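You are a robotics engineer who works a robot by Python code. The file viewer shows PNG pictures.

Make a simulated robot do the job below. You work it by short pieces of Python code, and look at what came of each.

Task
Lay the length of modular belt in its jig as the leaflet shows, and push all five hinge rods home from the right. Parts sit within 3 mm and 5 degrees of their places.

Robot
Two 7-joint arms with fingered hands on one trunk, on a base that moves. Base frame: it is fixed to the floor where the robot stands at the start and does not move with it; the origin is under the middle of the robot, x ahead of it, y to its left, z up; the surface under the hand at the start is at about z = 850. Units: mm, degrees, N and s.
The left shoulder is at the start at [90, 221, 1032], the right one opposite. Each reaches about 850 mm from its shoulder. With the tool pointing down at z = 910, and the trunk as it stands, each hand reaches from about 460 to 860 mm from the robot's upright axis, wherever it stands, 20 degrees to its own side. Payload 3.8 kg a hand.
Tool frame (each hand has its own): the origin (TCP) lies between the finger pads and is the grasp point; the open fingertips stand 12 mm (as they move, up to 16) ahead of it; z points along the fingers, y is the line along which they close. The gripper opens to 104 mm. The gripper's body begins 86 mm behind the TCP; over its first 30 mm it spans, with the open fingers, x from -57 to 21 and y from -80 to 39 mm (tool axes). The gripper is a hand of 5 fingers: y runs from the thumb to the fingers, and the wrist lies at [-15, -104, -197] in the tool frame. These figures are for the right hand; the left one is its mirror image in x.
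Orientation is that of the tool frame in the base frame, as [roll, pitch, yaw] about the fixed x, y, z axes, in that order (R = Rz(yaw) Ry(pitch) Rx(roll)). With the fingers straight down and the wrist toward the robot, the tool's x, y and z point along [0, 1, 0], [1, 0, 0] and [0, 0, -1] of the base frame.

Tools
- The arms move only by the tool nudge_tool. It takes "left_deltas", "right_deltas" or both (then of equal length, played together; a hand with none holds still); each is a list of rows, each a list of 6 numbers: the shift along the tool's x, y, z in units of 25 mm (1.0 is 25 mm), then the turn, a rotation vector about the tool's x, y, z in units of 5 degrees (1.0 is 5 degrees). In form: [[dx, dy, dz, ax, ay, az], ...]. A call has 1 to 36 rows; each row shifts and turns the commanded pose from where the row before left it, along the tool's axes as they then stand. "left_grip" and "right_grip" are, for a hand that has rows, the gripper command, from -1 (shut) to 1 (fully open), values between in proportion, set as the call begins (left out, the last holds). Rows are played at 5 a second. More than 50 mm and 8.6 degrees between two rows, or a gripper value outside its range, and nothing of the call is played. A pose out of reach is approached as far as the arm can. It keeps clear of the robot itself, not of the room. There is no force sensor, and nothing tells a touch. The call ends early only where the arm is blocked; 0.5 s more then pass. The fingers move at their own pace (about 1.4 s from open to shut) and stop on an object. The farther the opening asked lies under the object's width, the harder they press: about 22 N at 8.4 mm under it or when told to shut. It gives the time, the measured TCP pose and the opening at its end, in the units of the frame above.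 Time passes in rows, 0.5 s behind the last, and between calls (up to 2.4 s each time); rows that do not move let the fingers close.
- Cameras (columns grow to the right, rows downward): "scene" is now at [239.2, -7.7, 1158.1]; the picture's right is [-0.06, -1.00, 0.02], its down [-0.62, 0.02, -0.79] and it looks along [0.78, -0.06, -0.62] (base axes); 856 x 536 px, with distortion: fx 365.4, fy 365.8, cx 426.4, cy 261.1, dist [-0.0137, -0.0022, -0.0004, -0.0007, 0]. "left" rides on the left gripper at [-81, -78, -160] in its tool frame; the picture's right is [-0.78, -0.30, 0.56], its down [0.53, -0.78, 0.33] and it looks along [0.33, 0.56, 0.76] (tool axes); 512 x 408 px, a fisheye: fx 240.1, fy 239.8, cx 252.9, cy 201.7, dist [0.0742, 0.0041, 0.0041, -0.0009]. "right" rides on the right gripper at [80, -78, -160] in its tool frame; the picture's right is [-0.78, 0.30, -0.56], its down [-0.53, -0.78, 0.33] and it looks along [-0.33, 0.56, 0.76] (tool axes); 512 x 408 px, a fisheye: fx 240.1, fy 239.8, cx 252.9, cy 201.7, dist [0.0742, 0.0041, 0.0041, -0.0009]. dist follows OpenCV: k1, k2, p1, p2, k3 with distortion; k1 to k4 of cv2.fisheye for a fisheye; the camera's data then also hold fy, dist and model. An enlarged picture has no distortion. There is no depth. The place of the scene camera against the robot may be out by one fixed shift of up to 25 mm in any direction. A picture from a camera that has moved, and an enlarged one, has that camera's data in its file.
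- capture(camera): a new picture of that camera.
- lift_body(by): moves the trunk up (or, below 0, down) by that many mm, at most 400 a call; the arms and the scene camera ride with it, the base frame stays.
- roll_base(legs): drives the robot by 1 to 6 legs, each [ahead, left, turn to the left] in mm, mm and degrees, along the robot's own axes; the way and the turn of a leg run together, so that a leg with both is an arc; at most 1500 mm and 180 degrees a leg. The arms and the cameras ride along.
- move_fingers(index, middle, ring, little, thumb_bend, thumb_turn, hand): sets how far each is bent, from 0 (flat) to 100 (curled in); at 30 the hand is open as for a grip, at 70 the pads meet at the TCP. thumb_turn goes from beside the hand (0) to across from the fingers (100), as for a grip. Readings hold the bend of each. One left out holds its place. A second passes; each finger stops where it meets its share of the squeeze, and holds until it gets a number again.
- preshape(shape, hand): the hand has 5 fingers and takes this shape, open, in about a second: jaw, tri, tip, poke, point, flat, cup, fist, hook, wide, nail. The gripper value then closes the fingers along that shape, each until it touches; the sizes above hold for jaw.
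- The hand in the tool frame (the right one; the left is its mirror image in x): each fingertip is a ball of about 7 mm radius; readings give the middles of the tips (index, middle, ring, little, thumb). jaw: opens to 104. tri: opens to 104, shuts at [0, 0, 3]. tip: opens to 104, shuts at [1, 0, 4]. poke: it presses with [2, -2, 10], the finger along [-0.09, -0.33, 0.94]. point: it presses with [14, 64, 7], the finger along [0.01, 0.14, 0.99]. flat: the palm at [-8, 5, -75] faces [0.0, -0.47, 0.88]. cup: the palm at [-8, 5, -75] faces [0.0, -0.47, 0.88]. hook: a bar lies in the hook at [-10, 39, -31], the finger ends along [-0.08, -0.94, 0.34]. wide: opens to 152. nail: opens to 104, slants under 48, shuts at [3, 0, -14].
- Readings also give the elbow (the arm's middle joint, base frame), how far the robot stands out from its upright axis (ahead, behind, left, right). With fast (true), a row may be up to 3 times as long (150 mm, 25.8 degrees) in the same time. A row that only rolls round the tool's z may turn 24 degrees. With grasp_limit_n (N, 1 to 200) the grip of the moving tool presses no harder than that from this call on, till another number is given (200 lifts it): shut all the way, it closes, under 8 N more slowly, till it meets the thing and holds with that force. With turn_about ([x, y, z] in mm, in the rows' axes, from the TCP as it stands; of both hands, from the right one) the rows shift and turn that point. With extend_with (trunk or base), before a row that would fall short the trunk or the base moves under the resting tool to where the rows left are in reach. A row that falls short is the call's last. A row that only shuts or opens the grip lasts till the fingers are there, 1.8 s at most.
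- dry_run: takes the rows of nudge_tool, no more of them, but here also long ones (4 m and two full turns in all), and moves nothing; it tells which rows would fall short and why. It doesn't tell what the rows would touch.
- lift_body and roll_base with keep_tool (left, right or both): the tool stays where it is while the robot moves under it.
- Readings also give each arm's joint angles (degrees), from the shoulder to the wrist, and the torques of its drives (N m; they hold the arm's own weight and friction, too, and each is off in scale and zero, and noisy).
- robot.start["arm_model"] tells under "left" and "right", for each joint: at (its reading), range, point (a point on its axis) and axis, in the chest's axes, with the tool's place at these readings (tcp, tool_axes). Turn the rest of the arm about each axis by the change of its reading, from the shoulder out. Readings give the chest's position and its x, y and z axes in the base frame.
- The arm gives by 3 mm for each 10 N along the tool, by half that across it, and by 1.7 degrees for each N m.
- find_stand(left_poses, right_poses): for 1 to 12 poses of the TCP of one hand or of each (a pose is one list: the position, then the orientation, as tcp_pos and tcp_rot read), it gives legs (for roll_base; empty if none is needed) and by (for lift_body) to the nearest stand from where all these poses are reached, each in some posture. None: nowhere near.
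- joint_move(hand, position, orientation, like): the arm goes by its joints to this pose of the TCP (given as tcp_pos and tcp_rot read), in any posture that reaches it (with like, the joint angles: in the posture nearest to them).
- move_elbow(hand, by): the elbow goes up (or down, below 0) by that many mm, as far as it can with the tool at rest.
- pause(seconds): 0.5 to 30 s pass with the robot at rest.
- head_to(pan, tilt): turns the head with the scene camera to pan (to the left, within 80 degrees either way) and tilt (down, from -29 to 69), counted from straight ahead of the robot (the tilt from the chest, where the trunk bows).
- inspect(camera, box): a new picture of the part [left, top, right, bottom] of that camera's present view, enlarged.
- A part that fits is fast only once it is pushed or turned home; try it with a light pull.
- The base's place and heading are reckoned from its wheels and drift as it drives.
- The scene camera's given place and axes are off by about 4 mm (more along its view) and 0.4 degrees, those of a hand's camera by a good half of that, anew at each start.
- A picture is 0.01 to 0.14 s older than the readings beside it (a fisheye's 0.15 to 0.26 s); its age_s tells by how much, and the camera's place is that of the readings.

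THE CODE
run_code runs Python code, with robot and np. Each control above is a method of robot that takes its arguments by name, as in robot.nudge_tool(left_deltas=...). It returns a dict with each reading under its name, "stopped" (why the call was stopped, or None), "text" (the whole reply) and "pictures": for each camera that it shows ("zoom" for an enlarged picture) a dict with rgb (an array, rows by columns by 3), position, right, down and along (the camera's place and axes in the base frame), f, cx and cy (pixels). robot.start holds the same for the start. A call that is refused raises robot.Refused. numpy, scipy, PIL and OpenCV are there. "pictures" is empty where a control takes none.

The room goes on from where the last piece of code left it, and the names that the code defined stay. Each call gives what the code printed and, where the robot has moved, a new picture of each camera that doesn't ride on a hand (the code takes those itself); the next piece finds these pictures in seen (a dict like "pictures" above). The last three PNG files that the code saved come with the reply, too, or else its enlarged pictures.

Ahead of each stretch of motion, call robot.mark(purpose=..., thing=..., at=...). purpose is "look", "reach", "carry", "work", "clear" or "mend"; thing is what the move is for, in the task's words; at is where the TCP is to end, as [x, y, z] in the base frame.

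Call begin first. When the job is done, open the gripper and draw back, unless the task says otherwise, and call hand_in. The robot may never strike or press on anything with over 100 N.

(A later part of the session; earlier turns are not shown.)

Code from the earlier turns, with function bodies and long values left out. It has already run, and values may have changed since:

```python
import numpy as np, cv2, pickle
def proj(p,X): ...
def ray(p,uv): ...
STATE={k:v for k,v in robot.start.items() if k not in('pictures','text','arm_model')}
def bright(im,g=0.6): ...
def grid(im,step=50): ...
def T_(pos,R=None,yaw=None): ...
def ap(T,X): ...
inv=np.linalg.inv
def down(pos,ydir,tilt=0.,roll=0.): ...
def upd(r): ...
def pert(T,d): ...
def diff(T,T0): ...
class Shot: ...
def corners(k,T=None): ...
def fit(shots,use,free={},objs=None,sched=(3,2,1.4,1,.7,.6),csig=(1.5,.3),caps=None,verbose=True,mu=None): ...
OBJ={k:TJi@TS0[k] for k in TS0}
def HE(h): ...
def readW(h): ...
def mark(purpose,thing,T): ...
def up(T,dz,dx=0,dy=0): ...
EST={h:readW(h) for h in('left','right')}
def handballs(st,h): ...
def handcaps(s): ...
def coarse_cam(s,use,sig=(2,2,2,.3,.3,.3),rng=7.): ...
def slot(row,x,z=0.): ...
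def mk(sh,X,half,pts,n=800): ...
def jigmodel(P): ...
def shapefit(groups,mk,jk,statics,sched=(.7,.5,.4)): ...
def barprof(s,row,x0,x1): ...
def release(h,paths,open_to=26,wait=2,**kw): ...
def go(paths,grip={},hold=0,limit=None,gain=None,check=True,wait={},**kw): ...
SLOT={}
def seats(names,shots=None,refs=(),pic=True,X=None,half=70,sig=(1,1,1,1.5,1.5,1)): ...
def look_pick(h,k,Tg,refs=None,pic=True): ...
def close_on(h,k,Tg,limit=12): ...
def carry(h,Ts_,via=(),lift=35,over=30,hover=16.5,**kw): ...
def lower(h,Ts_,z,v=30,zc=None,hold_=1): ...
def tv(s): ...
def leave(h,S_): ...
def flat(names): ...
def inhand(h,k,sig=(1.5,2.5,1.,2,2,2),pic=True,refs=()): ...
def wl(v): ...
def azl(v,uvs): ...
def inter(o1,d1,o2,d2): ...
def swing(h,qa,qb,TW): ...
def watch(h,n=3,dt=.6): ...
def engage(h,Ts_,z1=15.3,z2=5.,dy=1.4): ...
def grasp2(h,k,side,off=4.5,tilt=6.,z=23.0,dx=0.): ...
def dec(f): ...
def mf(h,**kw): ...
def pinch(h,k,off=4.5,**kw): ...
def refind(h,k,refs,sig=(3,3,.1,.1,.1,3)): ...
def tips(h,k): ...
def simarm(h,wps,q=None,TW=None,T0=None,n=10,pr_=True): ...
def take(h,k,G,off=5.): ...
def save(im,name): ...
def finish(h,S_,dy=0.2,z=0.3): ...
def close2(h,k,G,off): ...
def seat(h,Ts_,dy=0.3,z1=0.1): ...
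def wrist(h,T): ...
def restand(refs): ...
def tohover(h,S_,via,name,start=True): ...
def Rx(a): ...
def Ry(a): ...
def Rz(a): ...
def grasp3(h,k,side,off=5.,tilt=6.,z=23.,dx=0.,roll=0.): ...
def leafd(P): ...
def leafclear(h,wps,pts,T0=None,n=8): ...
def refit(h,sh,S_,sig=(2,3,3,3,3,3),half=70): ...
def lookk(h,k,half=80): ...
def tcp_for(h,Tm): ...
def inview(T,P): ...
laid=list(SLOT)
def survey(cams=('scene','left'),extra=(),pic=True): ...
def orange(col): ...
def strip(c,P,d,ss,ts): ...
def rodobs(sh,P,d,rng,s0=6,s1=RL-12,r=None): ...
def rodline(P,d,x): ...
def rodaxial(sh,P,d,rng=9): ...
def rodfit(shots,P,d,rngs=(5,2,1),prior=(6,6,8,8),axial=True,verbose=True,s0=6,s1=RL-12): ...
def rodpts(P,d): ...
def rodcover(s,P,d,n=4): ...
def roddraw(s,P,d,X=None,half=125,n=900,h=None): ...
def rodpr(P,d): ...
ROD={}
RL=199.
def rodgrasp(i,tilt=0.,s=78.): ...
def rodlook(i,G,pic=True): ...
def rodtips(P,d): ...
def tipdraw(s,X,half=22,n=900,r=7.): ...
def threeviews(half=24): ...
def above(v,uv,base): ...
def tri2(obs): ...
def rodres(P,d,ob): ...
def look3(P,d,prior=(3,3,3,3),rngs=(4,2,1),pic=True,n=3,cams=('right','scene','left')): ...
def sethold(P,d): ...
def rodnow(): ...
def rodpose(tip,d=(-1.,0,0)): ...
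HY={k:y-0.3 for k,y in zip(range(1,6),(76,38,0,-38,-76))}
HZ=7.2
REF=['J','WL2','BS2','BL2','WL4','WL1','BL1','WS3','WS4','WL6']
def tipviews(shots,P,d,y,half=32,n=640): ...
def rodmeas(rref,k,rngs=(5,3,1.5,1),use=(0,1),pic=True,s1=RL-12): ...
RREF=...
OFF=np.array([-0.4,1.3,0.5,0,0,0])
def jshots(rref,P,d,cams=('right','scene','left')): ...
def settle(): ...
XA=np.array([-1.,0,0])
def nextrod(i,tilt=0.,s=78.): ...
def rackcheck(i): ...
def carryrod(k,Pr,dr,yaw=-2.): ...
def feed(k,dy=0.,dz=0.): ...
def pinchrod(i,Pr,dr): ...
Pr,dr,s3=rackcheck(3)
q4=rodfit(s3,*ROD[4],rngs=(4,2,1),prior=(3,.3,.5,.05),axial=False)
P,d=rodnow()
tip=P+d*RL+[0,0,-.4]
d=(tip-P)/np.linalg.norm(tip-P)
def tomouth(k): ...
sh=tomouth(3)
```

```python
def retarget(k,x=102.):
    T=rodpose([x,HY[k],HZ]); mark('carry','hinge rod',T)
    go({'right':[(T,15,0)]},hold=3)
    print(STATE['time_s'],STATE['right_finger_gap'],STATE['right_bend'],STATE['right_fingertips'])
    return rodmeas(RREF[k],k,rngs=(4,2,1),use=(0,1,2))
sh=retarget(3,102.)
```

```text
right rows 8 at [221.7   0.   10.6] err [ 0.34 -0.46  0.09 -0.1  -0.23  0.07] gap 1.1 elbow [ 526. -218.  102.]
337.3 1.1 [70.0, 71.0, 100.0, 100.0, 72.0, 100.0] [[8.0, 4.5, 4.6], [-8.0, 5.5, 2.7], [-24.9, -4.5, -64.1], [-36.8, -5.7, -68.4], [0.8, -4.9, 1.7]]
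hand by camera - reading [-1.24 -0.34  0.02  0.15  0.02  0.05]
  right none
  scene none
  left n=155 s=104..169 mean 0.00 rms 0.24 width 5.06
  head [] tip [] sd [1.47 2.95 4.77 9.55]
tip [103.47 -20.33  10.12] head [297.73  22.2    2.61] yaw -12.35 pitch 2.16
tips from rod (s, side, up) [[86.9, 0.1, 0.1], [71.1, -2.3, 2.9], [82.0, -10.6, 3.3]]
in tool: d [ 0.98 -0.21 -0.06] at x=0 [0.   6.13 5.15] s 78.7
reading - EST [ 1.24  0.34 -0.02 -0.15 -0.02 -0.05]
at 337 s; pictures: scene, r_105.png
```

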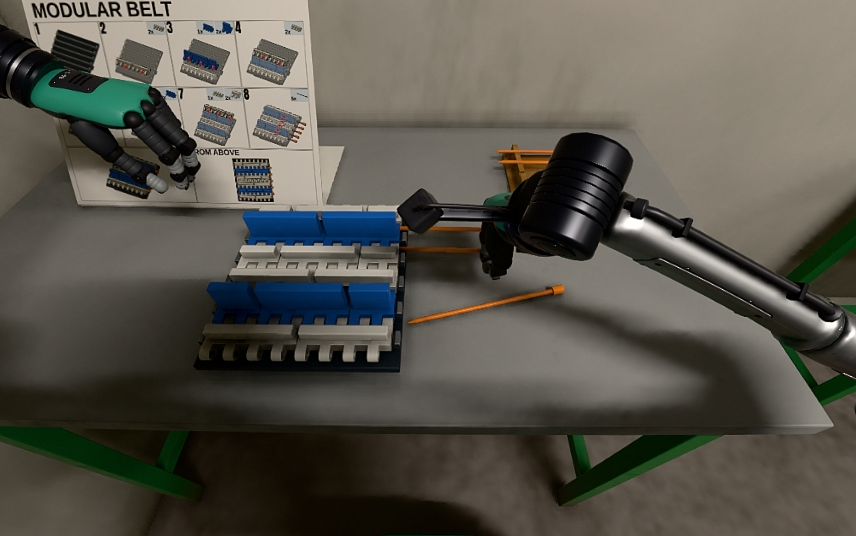

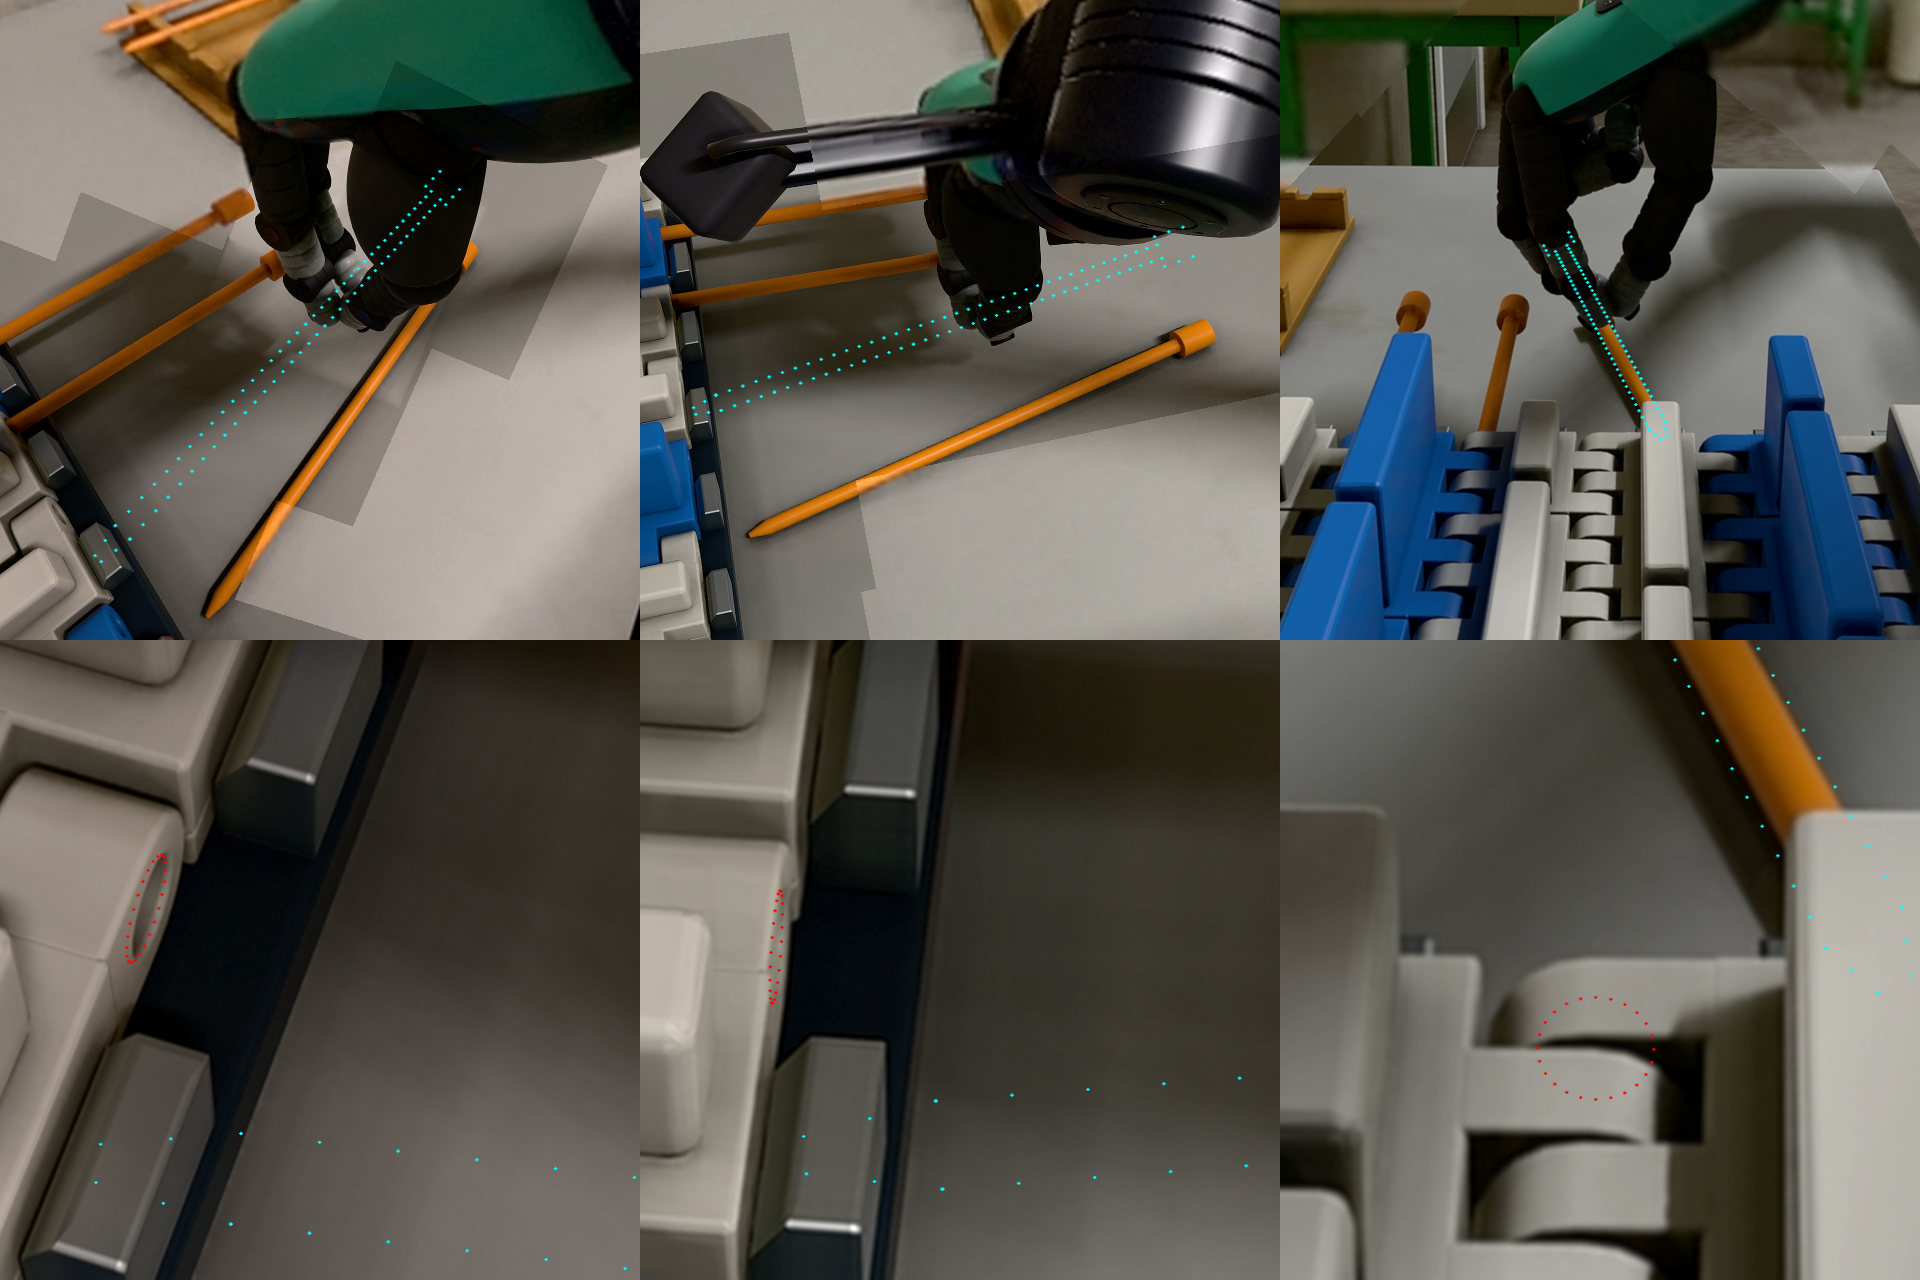

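```python
upd(robot.pause(seconds=1.5)); print(STATE['time_s'])
s=Shot('scene')
for j in REF: s.cover(corners(j),tile=(214,134))
coarse_cam(s,REF); fit([s],REF,sched=(1,.7,.5),verbose=False)
s.cover(np.array([[100,-90,-45],[340,-90,-45],[100,90,-45],[340,90,-45]]),tile=(160,100))
v=s.view(np.array([215,0,-40.]),135,1300); save(grid(bright(v['rgb'],.8)),'t.png'); sS=s; vS=v
```

```text
338.8
at 339 s; pictures: scene, t_106.png
```

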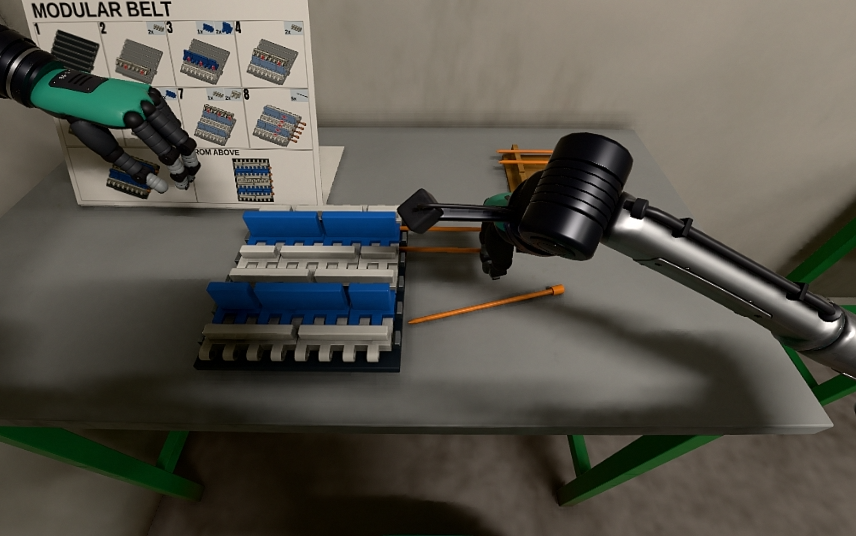

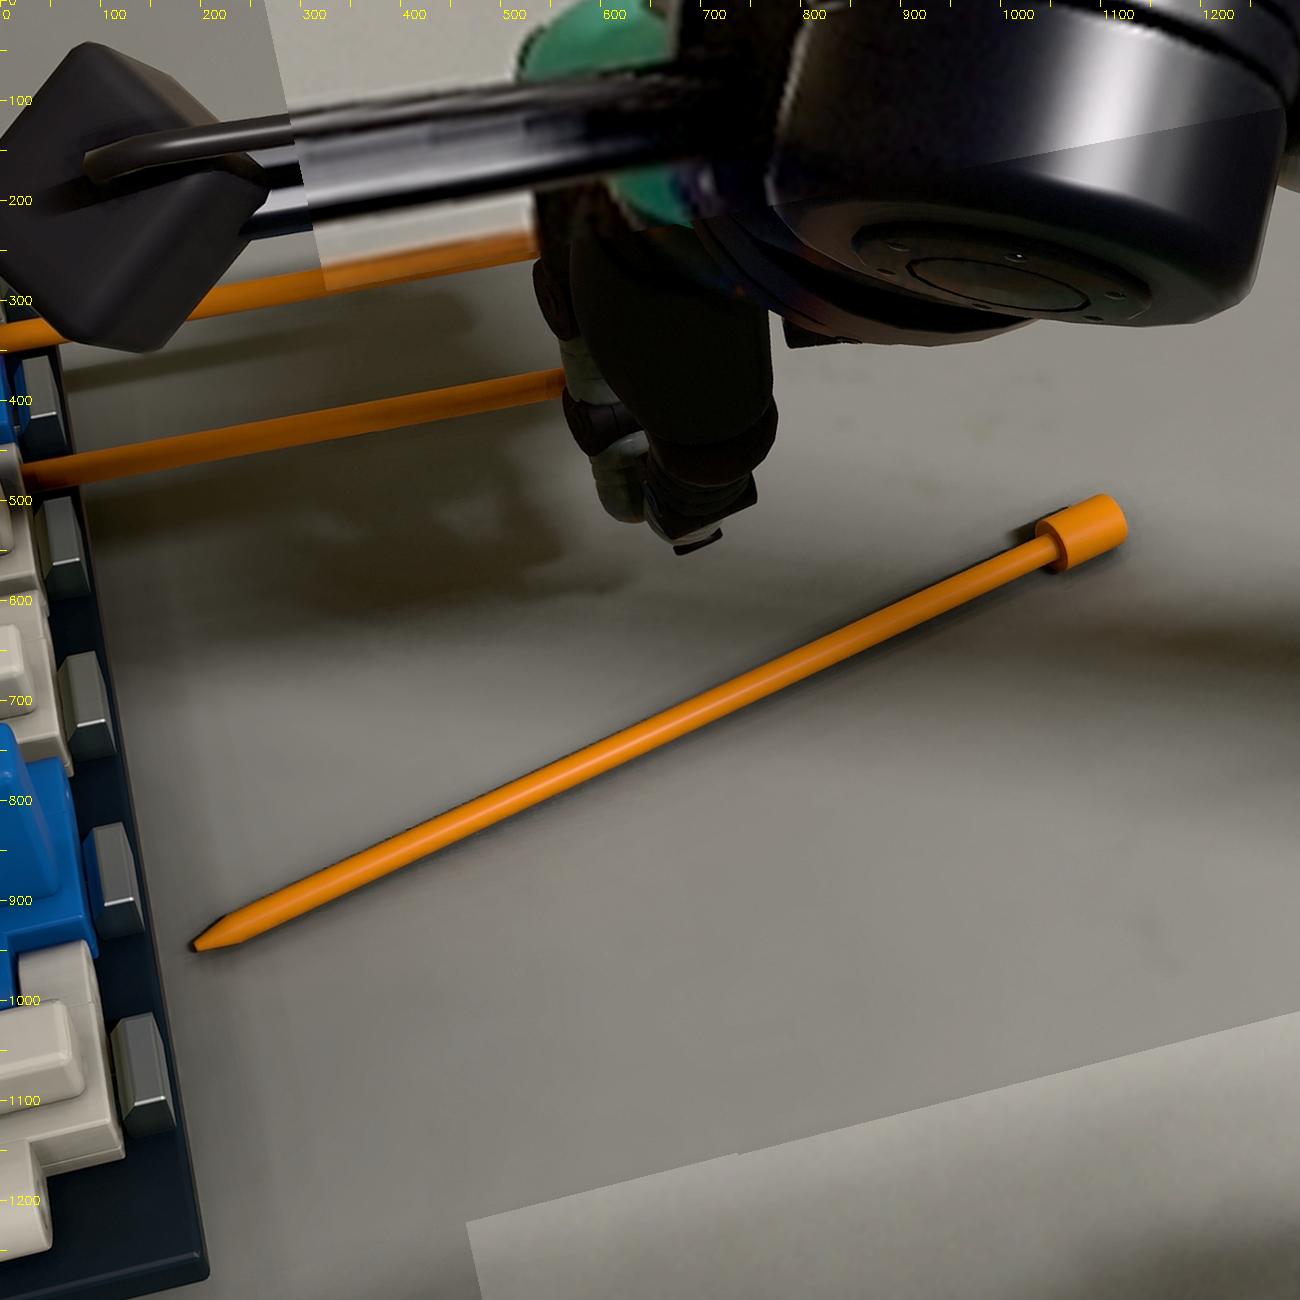

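```python
def onzz(v,uv,z):
    d=ray(v,np.array([uv],float))[0]; return v['position']+d*(z-v['position'][2])/d[2]
tip=onzz(vS,(195,945),-41.9); P=onzz(vS,(1052,547),-38.4); print(tip,P,np.linalg.norm(tip-P))
d=(tip-P)/np.linalg.norm(tip-P)
sh=jshots(RREF[3],P,d)
Pr,dr=rodfit(sh,P,d,rngs=(4,2,1),prior=(3,3,3,1)); print(rodpr(Pr,dr))
for s_ in(0,40,73,190): print(s_,(Pr+dr*s_).round(1))
EST['right']=sh[0].T@inv(HE('right')); print(EST['right'].round(3))
save(np.hstack([roddraw(s,Pr,dr,n=640) for s in sh]),'r.png')
print(dec(handcaps)); print(dec(handballs))
```

```text
[113.28 -44.35 -41.9 ] [304.81   3.12 -38.4 ] 197.3567305726225
hand by camera - reading [-1.15 -0.29  0.17  0.17 -0.    0.03]
  right n=103 s=32..184 mean -0.08 rms 0.08 width 5.92
  scene n=174 s=7..184 mean 0.05 rms 0.08 width 5.90
  left n=232 s=7..77 mean 0.02 rms 0.08 width 6.13
  head [[-0.8, 12.9], [-0.7, 14.3], [-0.9, 14.0]] tip [-1.4, -1.4, -1.4, -1.4] sd [0.03 0.06 0.04 0.1 ]
tip [113.04 -44.54 -41.99] head [306.03   3.86 -38.35] yaw -14.08 pitch -1.05
0 [306.    3.9 -38.3]
40 [267.2  -5.9 -39.1]
73 [235.2 -13.9 -39.7]
190 [121.8 -42.4 -41.8]
[[ -1.    -0.     0.02 220.8 ]
 [ -0.     1.     0.    -0.66]
 [ -0.02   0.    -1.    10.87]
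 [  0.     0.     0.     1.  ]]

 l0 ->out; 
 ('left', 'right') get_ite for_ite ->h; 
 s .cam h bool(==) if? s .T inv HE h (1) (1) @ jump_fo CAL 'TBs' [] .get|self s .stand CAL 'TB' [] (2) tcpT s .state h (2) @ ->T; 
 out handballs s .state h (2) get_ite p r swap l0 swap get_ite for_ite unpack_ ->p, r; ap T, p (2) r, s .cam h bool(==) if? 0 jump_fo 1.5 + t2 list_ap jump_ba end_for pop_top swap ->r; ->p; += ->out; 
 s .cam h bool(!=) if? jump_ba 
 out .append|self ap T, h 'right' bool(==) if? 80 jump_fo -80 -83 -168 l3 (2) 24 t2 (1) pop_top 
 ap T, h 'right' bool(==) if? -15 jump_fo 15 -104 -197 l3 (2) ->w; ap CAL 'TBs' [] .get|self s .stand CAL 'TB' [] (2) s .state h '_elbow' + [] (2) ->e; 
 out np .linspace|self 0 1 12 (3) get_ite u swap l0 swap get_ite for_ite ->u, w; 1 u - * e, u * + 27 t2 list_ap jump_ba end_for pop_top swap ->u; += ->out; jump_ba 
 end_for pop_top 
 out return_ swap pop_top 
 swap ->r; ->p; reraise swap pop_top 
 swap ->u; reraise

 h 'right' bool(==) if? 1 jump_fo -1 ->sx; np .array|self st, h '_fingertips' + [] (1) ->tips; l0 ->out; 
 out t1 <fn> make_fu set_fun ->chain; 
 tips 4 [] ->t; 60 t 1 [] + 48.0 / ->c; 
 chain t 8.5 t2 t 0 -13 c * 1.5 1 c - * + -20 l3 + 11.5 t2 0 -33 c * 52 1 c - * - -48 l3 13 t2 0 -30 c * 38 1 c - * - -70 l3 17.5 t2 l0 (0, -28, -90) list_ex 18 t2 l5 (1) pop_top 
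 range 4 (1) get_ite for_ite ->i; 
 tips, i [] ->t; 58 t 1 [] - 48.0 / ->c; np .array|self l0 (10, 28, -80) list_ex l0 (-10, 31, -80) list_ex l0 (-28, 29, -80) list_ex l0 (-45, 24, -84) list_ex l4 i [] (1) sx 1 1 l3 * ->root; 
 t 2 [] -35 bool(<) if? chain t 8 t2 root l0 (0, -5, 35) list_ex + 11 t2 root 11 t2 l3 (1) pop_top jump_ba 
 chain t 7.5 t2 t 0 11 c * -14 l3 + 9.5 t2 t 0 20 c * 6 1 c - * - -39 l3 + 11.5 t2 root 11 t2 l4 (1) pop_top jump_ba 
 end_for pop_top 
 (8, -15, -38) get_ite for_ite ->xx, chain; xx, sx * 20 -85 l3 18 t2 xx, sx * 0.7 * 5 sx * - -45 -125 l3 24 t2 l2 (1) pop_top jump_ba end_for pop_top 
 chain -15 sx * -45 -120 l3 26 t2 -15 sx * -71 -153 l3 29 t2 -15 sx * -104 -197 l3 36 t2 l3 (1) pop_top 
 out return_
at 339 s; pictures: r_107.png
```

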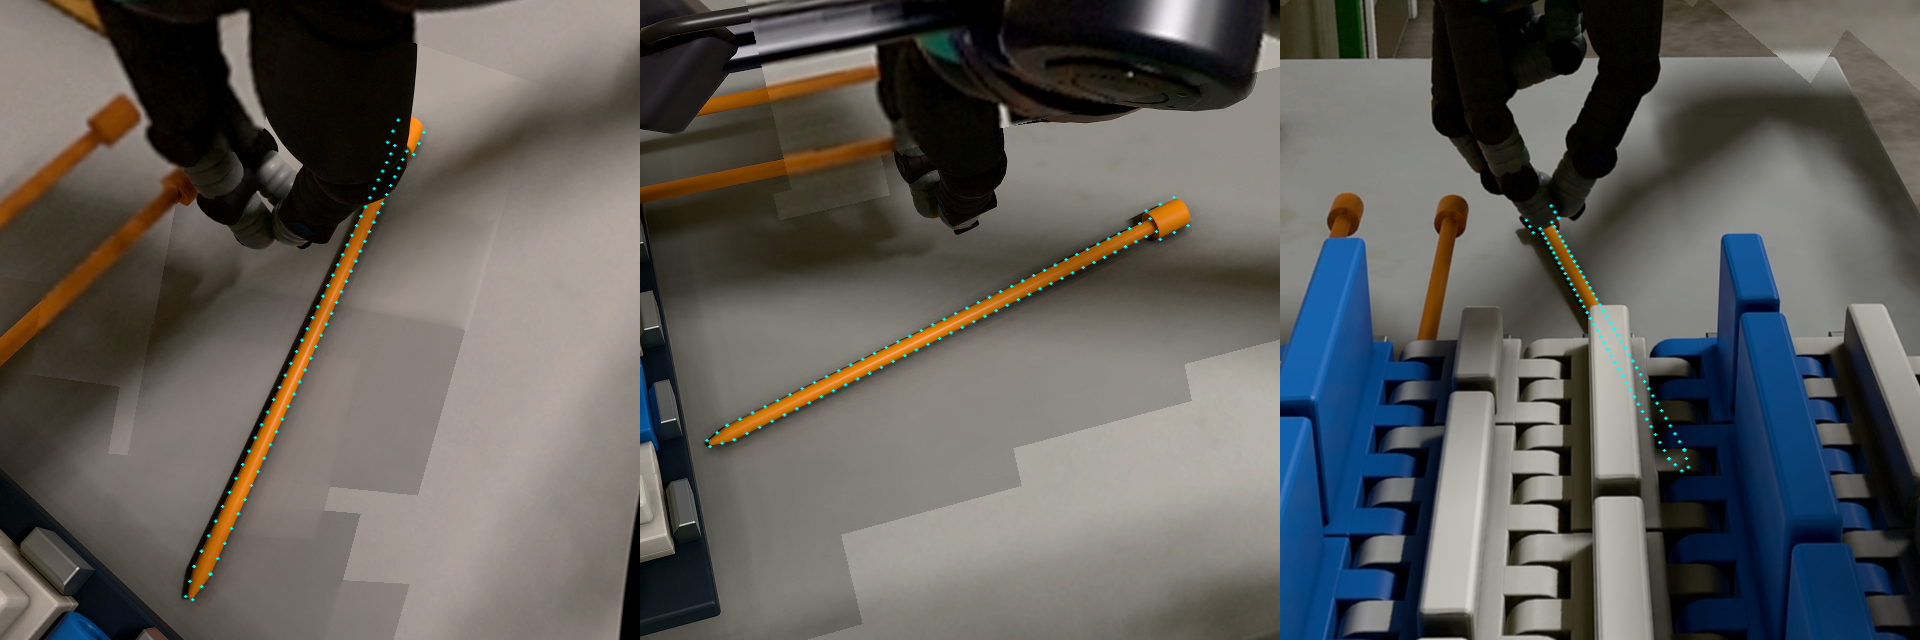

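```python
RT=(Pr,dr)
q2=rodfit(sh,np.array([209.5,37.5,7.0]),XA,rngs=(3,2,1),prior=(3,3,1,1),s1=100); print(rodpr(*q2))
print(STATE['right_fingertips'])
it=np.array(STATE['right_fingertips'][0])
def sidepush(xface,y,z=HZ): return down([xface+it[0]+6.2,y-it[1],z+it[2]],90,0)
E=EST['right']; hy,hz=q2[0][1],q2[0][2]
A=sidepush(232,hy,hz); B=sidepush(117,HY[2],HZ); print(A[:3,3],B[:3,3])
mark('work','hinge rod',B)
go({'right':[(down([244,4,A[2,3]],90,0),70,8),(A,60,5),(sidepush(218,hy,hz),25,3),(B,45,0)]},hold=3)
print(STATE['right_fingertips'],STATE['right_bend'])
```

```text
right n=17 s=69..97 mean 0.05 rms 0.06 width 5.96
  scene n=67 s=47..97 mean -0.02 rms 0.04 width 5.70
  left n=206 s=9..94 mean -0.01 rms 0.10 width 5.61
  head [] tip [] sd [0.07 0.11 0.16 0.36]
tip [10.51 37.88  7.72] head [209.49  37.17   4.82] yaw 0.21 pitch 0.83
[[8.0, 4.5, 4.6], [-8.0, 5.5, 2.7], [-24.9, -4.5, -64.1], [-36.8, -5.7, -68.4], [0.8, -4.9, 1.7]]
[246.2   32.67   9.42] [131.2  33.2  11.8]
right rows 22 at [131.2  33.2  11.8] err [ 0.86 -0.33 -0.8  -0.6  -0.    0.21] gap 1.1 elbow [ 441. -167.  103.]
[[8.0, 4.5, 4.6], [-7.4, 4.6, 1.4], [-24.9, -4.5, -64.1], [-36.8, -5.7, -68.4], [0.8, -4.9, 1.7]] [70.0, 71.0, 100.0, 100.0, 72.0, 100.0]
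at 343 s; pictures: scene
```

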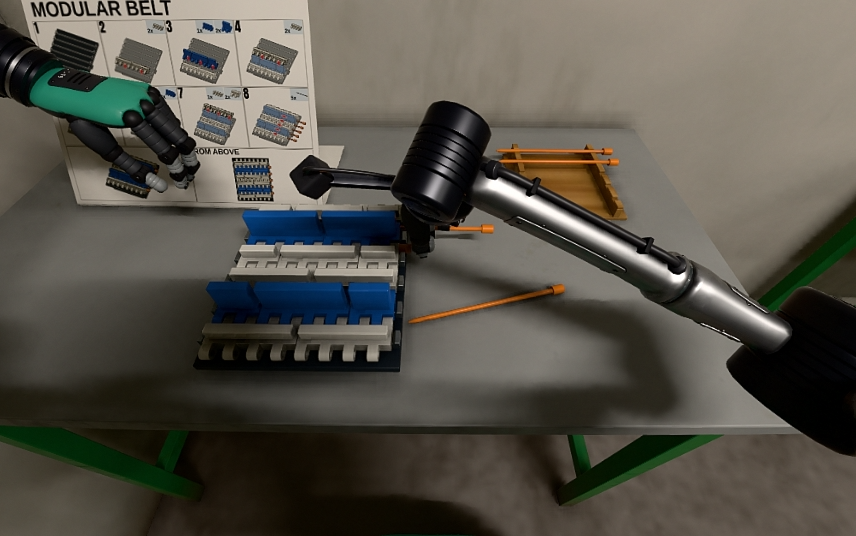

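```python
def headviews(k,half=20,n=640,cams=('right','scene','left')):
    P=np.array([100.,HY[k],HZ]); out=[]; ims=[]
    for cam in cams:
        s=Shot(cam)
        if cam=='right':
            s.T=pert(readW('right'),OFF)@HE('right'); s.T0=s.T.copy(); ref=RREF[k]
            for j in ref:
                if j!='J': s.cover(corners(j))
            try: fit([s],ref,sched=(3,2,1.2,.7,.5),verbose=False); print('hand by camera',(s.T@inv(HE('right')))[:3,3].round(2),'reading',readW('right')[:3,3].round(2))
            except Exception as e: print(e)
        else:
            for j in REF: s.cover(corners(j),tile=(214,134) if cam=='scene' else (135,135))
            coarse_cam(s,REF); fit([s],REF,sched=(1,.7,.5),verbose=False)
        X=P+[10,0,0]; s.cover(np.array([X+[a,b,c] for a in(-20,24) for b in(-18,18) for c in(-10,14)])); v=s.view(X,half,n); im=bright(v['rgb'],.6).copy()
        for x_ in range(96,125,2):
            q=proj(v,np.array([[x_,HY[k]-8.5,HZ-(0 if cam=='left' else 3)],[x_,HY[k]-(10.5 if x_%10==0 else 9.2),HZ-(0 if cam=='left' else 3)]])); cv2.line(im,tuple(np.round(q[0]).astype(int)),tuple(np.round(q[1]).astype(int)),(0,255,255),1)
        ims.append(im); out.append(s)
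    save(np.hstack(ims),'hd.png'); return out
sh=headviews(2)
```

```text
hand by camera [131.22  32.59  11.66] reading [132.06  32.87  11.  ]
at 343 s; pictures: hd_108.png
```

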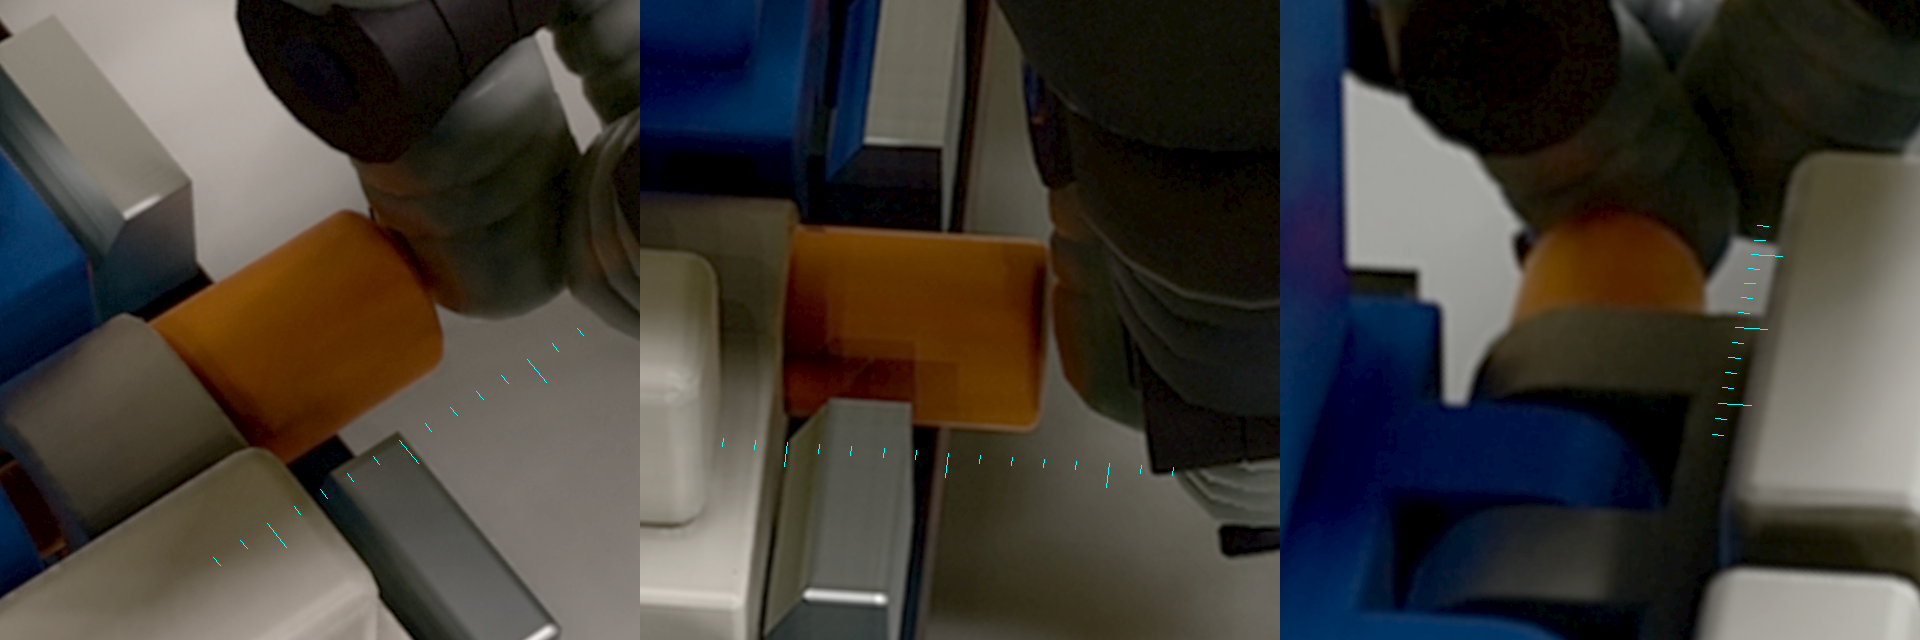

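```python
T=up(EST['right'],0,-3.2,0); mark('work','hinge rod',T); tq0=np.array(STATE['right_joint torques'])
go({'right':[(T,10,0)]},hold=3)
print(STATE['right_fingertips'],STATE['right_bend'],np.round(np.array(STATE['right_joint torques'])-tq0,2))
sh=headviews(2)
```

```text
right rows 7 at [128.4  33.   11.4] err [ 0.4  -0.25  0.5  -0.3  -0.    0.11] gap 1.1 elbow [ 436. -172.  102.]
[[8.0, 4.5, 4.6], [-7.4, 4.6, 1.4], [-24.9, -4.5, -64.1], [-36.8, -5.7, -68.4], [-0.8, -4.7, 0.2]] [71.0, 71.0, 100.0, 100.0, 72.0, 100.0] [ 0.62  0.29 -0.24  0.16  0.04  0.16  0.03]
hand by camera [128.46  33.17  11.03] reading [128.83  32.79  11.9 ]
at 345 s; pictures: scene, hd_109.png
```

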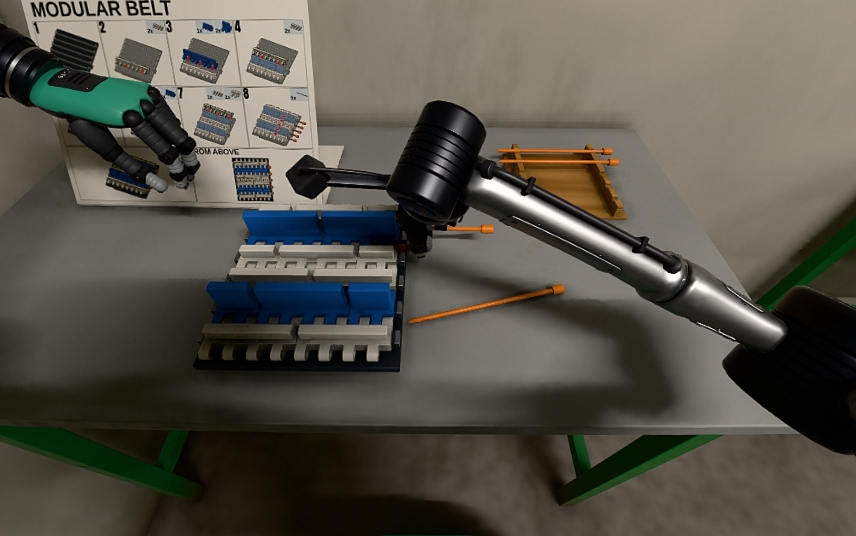

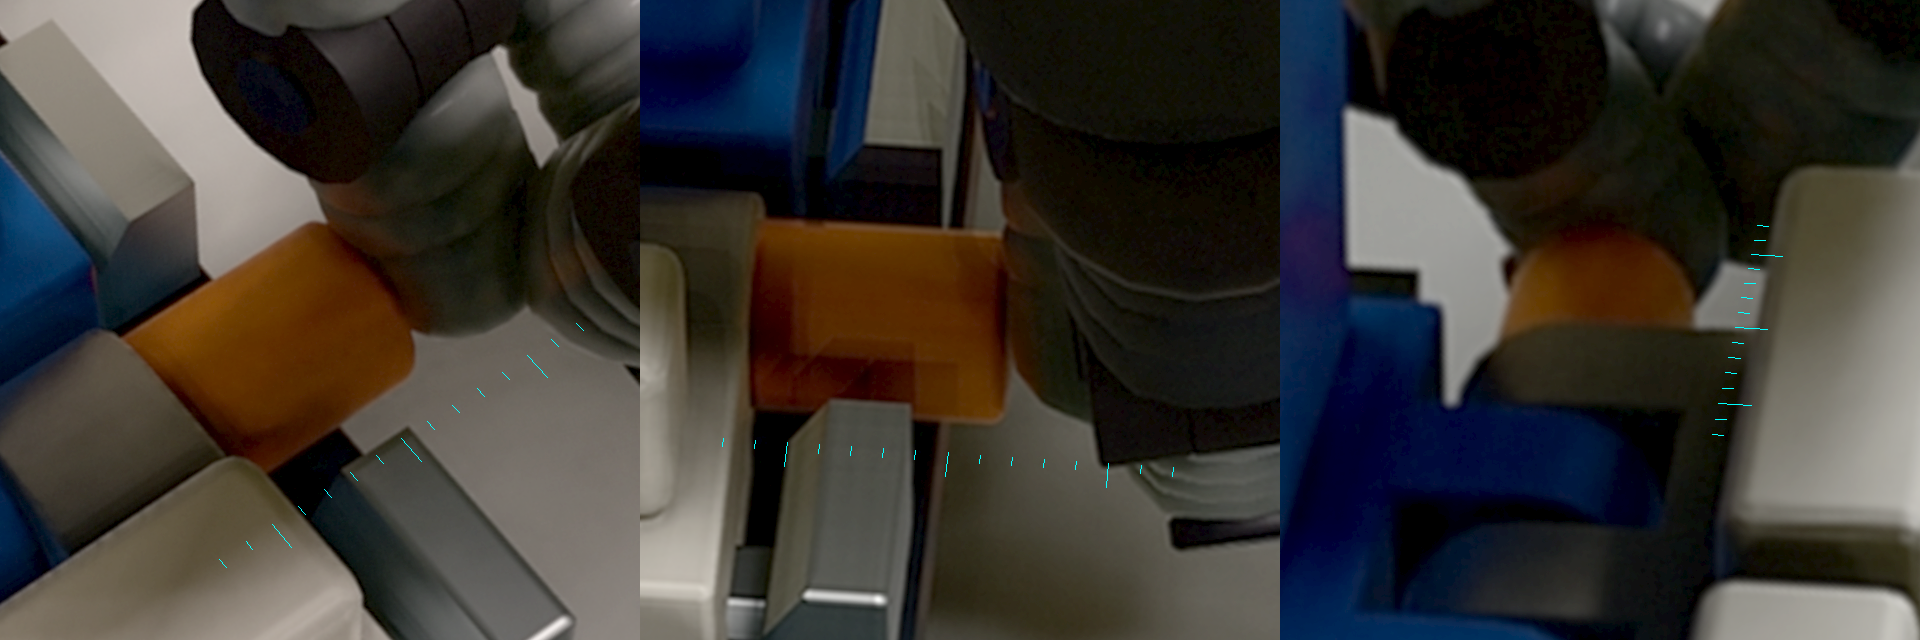

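```python
print(dec(survey))
before={k:OBJ[k].copy() for k in OBJ}
survey()
for k in laid: print(k,diff(OBJ[k],before[k]).round(2),'vs slot',diff(OBJ[k],SLOT[k] if isinstance(SLOT[k],np.ndarray) and SLOT[k].shape==(4,4) else slot(k)).round(2))
```

```text
l0 ->ss; 
 cams get_ite for_ite ->cam; 
 Shot cam (1) ->s; 
 'J' l1 laid + get_ite for_ite ->j, s; .cover|self corners j (1) cam 'scene' bool(==) if? (214, 134) jump_fo (135, 135) ('tile',) (2) pop_top jump_ba end_for pop_top 
 coarse_cam s 'J' l1 laid + (2) pop_top fit s l1 'J' l1 laid + (1, 0.7, 0.5) False ('sched', 'verbose') (4) pop_top ss .append|self s (1) pop_top jump_ba 
 end_for pop_top 
 laid get_ite k swap m0 swap get_ite for_ite ->k, k; l0 (0.7, 0.5, 0.5, 0.6, 0.4, 0.5) list_ex map_add jump_ba end_for pop_top ->fr; ->k; 
 fit ss list extra (1) + 'J' l1 laid + fr (1, 0.7, 0.5, 0.4) False ('free', 'sched', 'verbose') (5) pop_top 
 laid get_ite for_ite ->k; print k 'x %.2f' OBJ k [] (0, 3) [] % slot_err k SLOT k [] (2) (3) pop_top jump_ba end_for pop_top 
 pic to_bool if? save np .hstack|self ss None 2 binary_ get_ite s swap l0 swap get_ite for_ite ->s; show s l0 (0, 0, 10) list_ex 150 900 1.0 ('n', 'aspect') (5) list_ap jump_ba end_for pop_top swap ->s; (1) 'sv.png' (2) pop_top 
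 ss return_ swap pop_top 
 swap ->k; reraise swap pop_top 
 swap ->s; reraise
WL1 x -50.05 [-0.05 -0.29  0.51  0.15  0.04 -0.  ]
WL2 x 49.78 [-0.02 -0.23  0.48  0.05 -0.01 -0.02]
BS1 x -75.69 [-0.59 -0.2   0.56  0.18  0.18  0.21]
BL3 x -0.26 [-0.26 -0.34  0.54  0.02  0.03  0.  ]
BS2 x 75.09 [ 0.14 -0.37  0.39 -0.09  0.01  0.44]
WL3 x -49.85 [0.1  0.11 0.43 0.02 0.15 0.12]
WL4 x 49.73 [-0.42 -0.09  0.37 -0.08  0.05  0.29]
WS2 x -75.56 [-0.56 -0.4   0.53  0.07  0.2   0.2 ]
WS4 x 75.47 [ 0.17 -0.2   0.59  0.14  0.08  0.62]
WL5 x -1.16 [-1.26 -0.31  0.38  0.23  0.05  0.19]
BL1 x -50.45 [-0.35 -0.45  0.48 -0.15 -0.01 -0.12]
BL2 x 49.25 [-1.   -0.16  0.46  0.02 -0.05  0.14]
WL6 x 0.25 [ 0.11 -0.12  0.64 -0.05  0.07 -0.2 ]
WS3 x 75.27 [-0.08 -0.09  0.51 -0.23  0.18 -0.08]
WS1 x -74.21 [ 0.84  0.26  0.33  0.61 -0.17  0.07]
WL1 [-0.05 -0.05  0.09  0.15  0.04 -0.  ] vs slot [-0.05 -0.29  0.51  0.15  0.04 -0.  ]
WL2 [ 0.02 -0.07  0.06  0.05 -0.01 -0.02] vs slot [-0.02 -0.23  0.48  0.05 -0.01 -0.02]
BS1 [0.   0.04 0.14 0.18 0.18 0.21] vs slot [-0.59 -0.2   0.56  0.18  0.18  0.21]
BL3 [ 0.03 -0.07  0.12  0.02  0.03  0.  ] vs slot [-0.26 -0.34  0.54  0.02  0.03  0.  ]
BS2 [ 0.03 -0.12 -0.03 -0.09  0.01  0.44] vs slot [ 0.14 -0.37  0.39 -0.09  0.01  0.44]
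WL3 [-0.11 -0.04  0.01  0.02  0.15  0.12] vs slot [0.1  0.11 0.43 0.02 0.15 0.12]
WL4 [-0.75 -0.27 -0.05 -0.08  0.05  0.29] vs slot [-0.42 -0.09  0.37 -0.08  0.05  0.29]
WS2 [-0.32 -0.1   0.11  0.07  0.2   0.2 ] vs slot [-0.56 -0.4   0.53  0.07  0.2   0.2 ]
WS4 [0.19 0.1  0.17 0.14 0.08 0.62] vs slot [ 0.17 -0.2   0.59  0.14  0.08  0.62]
WL5 [-1.38 -0.01 -0.04  0.23  0.05  0.19] vs slot [-1.26 -0.31  0.38  0.23  0.05  0.19]
BL1 [ 0.05 -0.15  0.06 -0.15 -0.01 -0.12] vs slot [-0.35 -0.45  0.48 -0.15 -0.01 -0.12]
BL2 [-0.03  0.14  0.04  0.02 -0.05  0.14] vs slot [-1.   -0.16  0.46  0.02 -0.05  0.14]
WL6 [ 0.03  0.03  0.22 -0.05  0.07 -0.2 ] vs slot [ 0.11 -0.12  0.64 -0.05  0.07 -0.2 ]
WS3 [-0.25  0.21  0.09 -0.23  0.18 -0.08] vs slot [-0.08 -0.09  0.51 -0.23  0.18 -0.08]
WS1 [ 0.08  0.02 -0.09  0.61 -0.17  0.07] vs slot [ 0.84  0.26  0.33  0.61 -0.17  0.07]
at 345 s; pictures: sv_110.png
```

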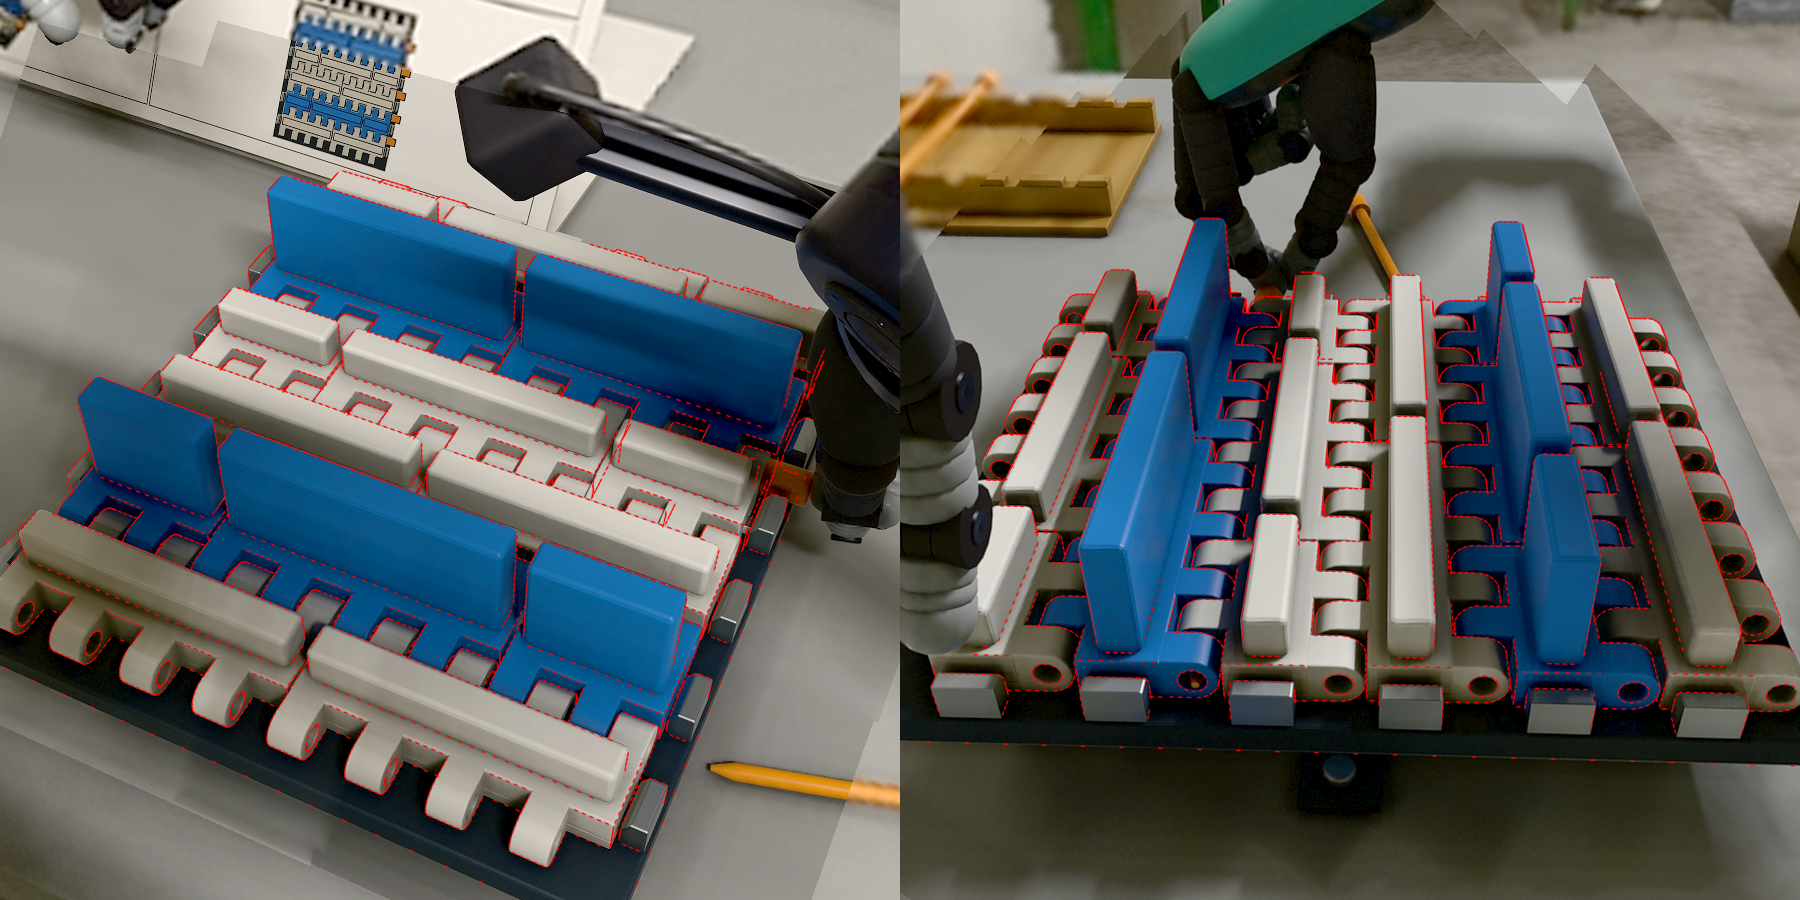

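```python
OBJ['WS4']=pert(OBJ['WS4'],[-2.3,0,0,0,0,0]); HL=16.
EST['right']=sh[0].T@inv(HE('right'))
P,d=RT; SG=71.; C=P+d*SG; yd=90+np.degrees(np.arctan2(-d[1],-d[0])); print(C,yd)
H=down([C[0],C[1],-16.],yd,0)@T_([-2.,0,0]); E=EST['right']
mark('mend','hinge rod',H)
go({'right':[(up(E,2,22,-3),90,12),(down([205,0,10],yd-3,0),150,25),(H,100,0)]})
upd(robot.preshape(shape='nail',hand='right')); print(STATE['right_finger_gap'],STATE['right_bend'],STATE['right_fingertips'])
H2=up(H,-17); mark('mend','hinge rod',H2)
go({'right':[(H2,15,0)]},grip={'right':16},hold=3)
print(STATE['time_s'],STATE['right_finger_gap'],STATE['right_bend'],STATE['right_fingertips'])
```

```text
[237.18 -13.41 -39.65] 104.08019621022314
right rows 7 at [239.1 -12.9 -16. ] err [-0.74 -1.05  0.2  -0.07  0.29 -0.07] gap 1.1 elbow [ 567. -255.  113.]
96.9 [31.0, 92.0, 98.0, 99.0, 33.0, 98.0] [[1.9, 56.7, 3.5], [-8.8, -4.2, -46.3], [-24.6, -5.9, -58.9], [-36.0, -8.1, -65.4], [1.2, -55.3, 3.8]]
right rows 11 at [239.1 -12.9 -33. ] err [-0.69  0.61  0.5  -0.15  0.17 -0.17] gap 16.7 elbow [ 571. -257.  109.]
350.2 16.7 [73.0, 93.0, 95.0, 96.0, 50.0, 100.0] [[3.2, 14.5, -14.2], [-8.9, -3.3, -46.9], [-25.1, -7.4, -54.5], [-35.4, -8.1, -60.8], [4.2, -16.0, -15.6]]
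at 350 s; pictures: scene
```

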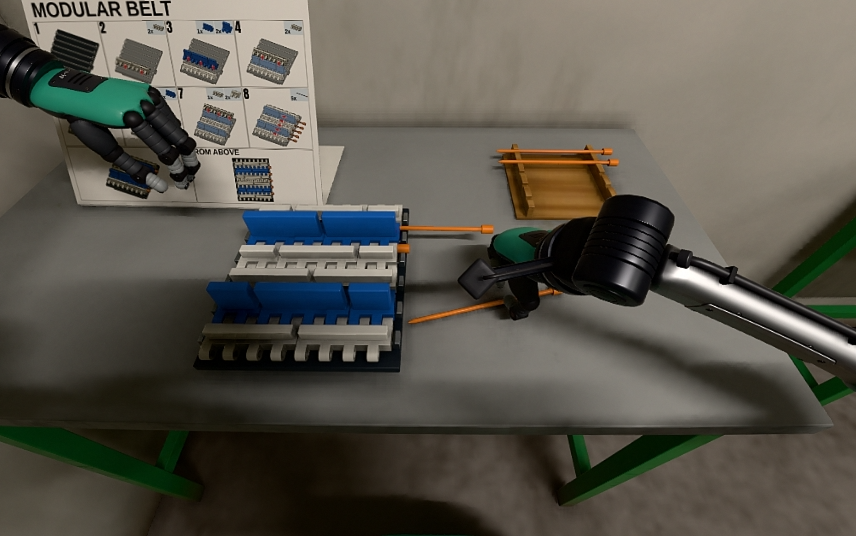

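```python
def nailviews(P,d,half=30,rref=None,fitrod=True):
    sh=jshots(rref or RREF[3],P,d); Th=sh[0].T@inv(HE('right')); print('hand',Th[:3,3].round(2),'EST',EST['right'][:3,3].round(2),'reading',readW('right')[:3,3].round(2))
    X=ap(Th,[3,0,-10]); box=ap(Th,np.array([[x_,y_,z_] for x_ in(-25,30) for y_ in(-35,35) for z_ in(-35,15)])); ims=[]; vs=[]
    for s in sh:
        s.cover(box); v=s.view(X,half,640); im=bright(v['rgb'],.55).copy()
        for p in ap(Th,np.array(STATE['right_fingertips'])[[0,4]]):
            uv=proj(v,[p])[0]; rr=6.5*v['f']/np.linalg.norm(p-v['position']); cv2.circle(im,tuple(np.round(uv*16).astype(int)),int(rr*16),(255,0,0),1,cv2.LINE_AA,4); cv2.circle(im,tuple(np.round(uv).astype(int)),2,(255,0,0),-1)
        ims.append(grid(im)); vs.append(v)
    save(np.hstack(ims),'nl.png'); return sh,vs,Th
sh,vs,Th=nailviews(*RT)
Pr,dr=rodfit(sh,*RT,rngs=(3,1.5,1),prior=(3,1,3,.3)); print(rodpr(Pr,dr))
```

```text
hand by camera - reading [ 0.03 -0.4   0.48  0.09 -0.1  -0.03]
hand [238.45 -12.72 -32.02] EST [239.12 -12.92 -33.  ] reading [238.43 -12.32 -32.5 ]
  right n=139 s=39..184 mean -0.02 rms 0.13 width 5.90
  scene n=176 s=7..184 mean 0.05 rms 0.09 width 5.90
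  left n=163 s=9..79 mean 0.01 rms 0.20 width 6.11
  head [] tip [-0.1, 0.0, -0.2, -0.1] sd [0.04 0.07 0.09 0.16]
tip [113.16 -44.56 -42.16] head [306.11   3.99 -38.47] yaw -14.12 pitch -1.06
at 350 s; pictures: nl_111.png
```

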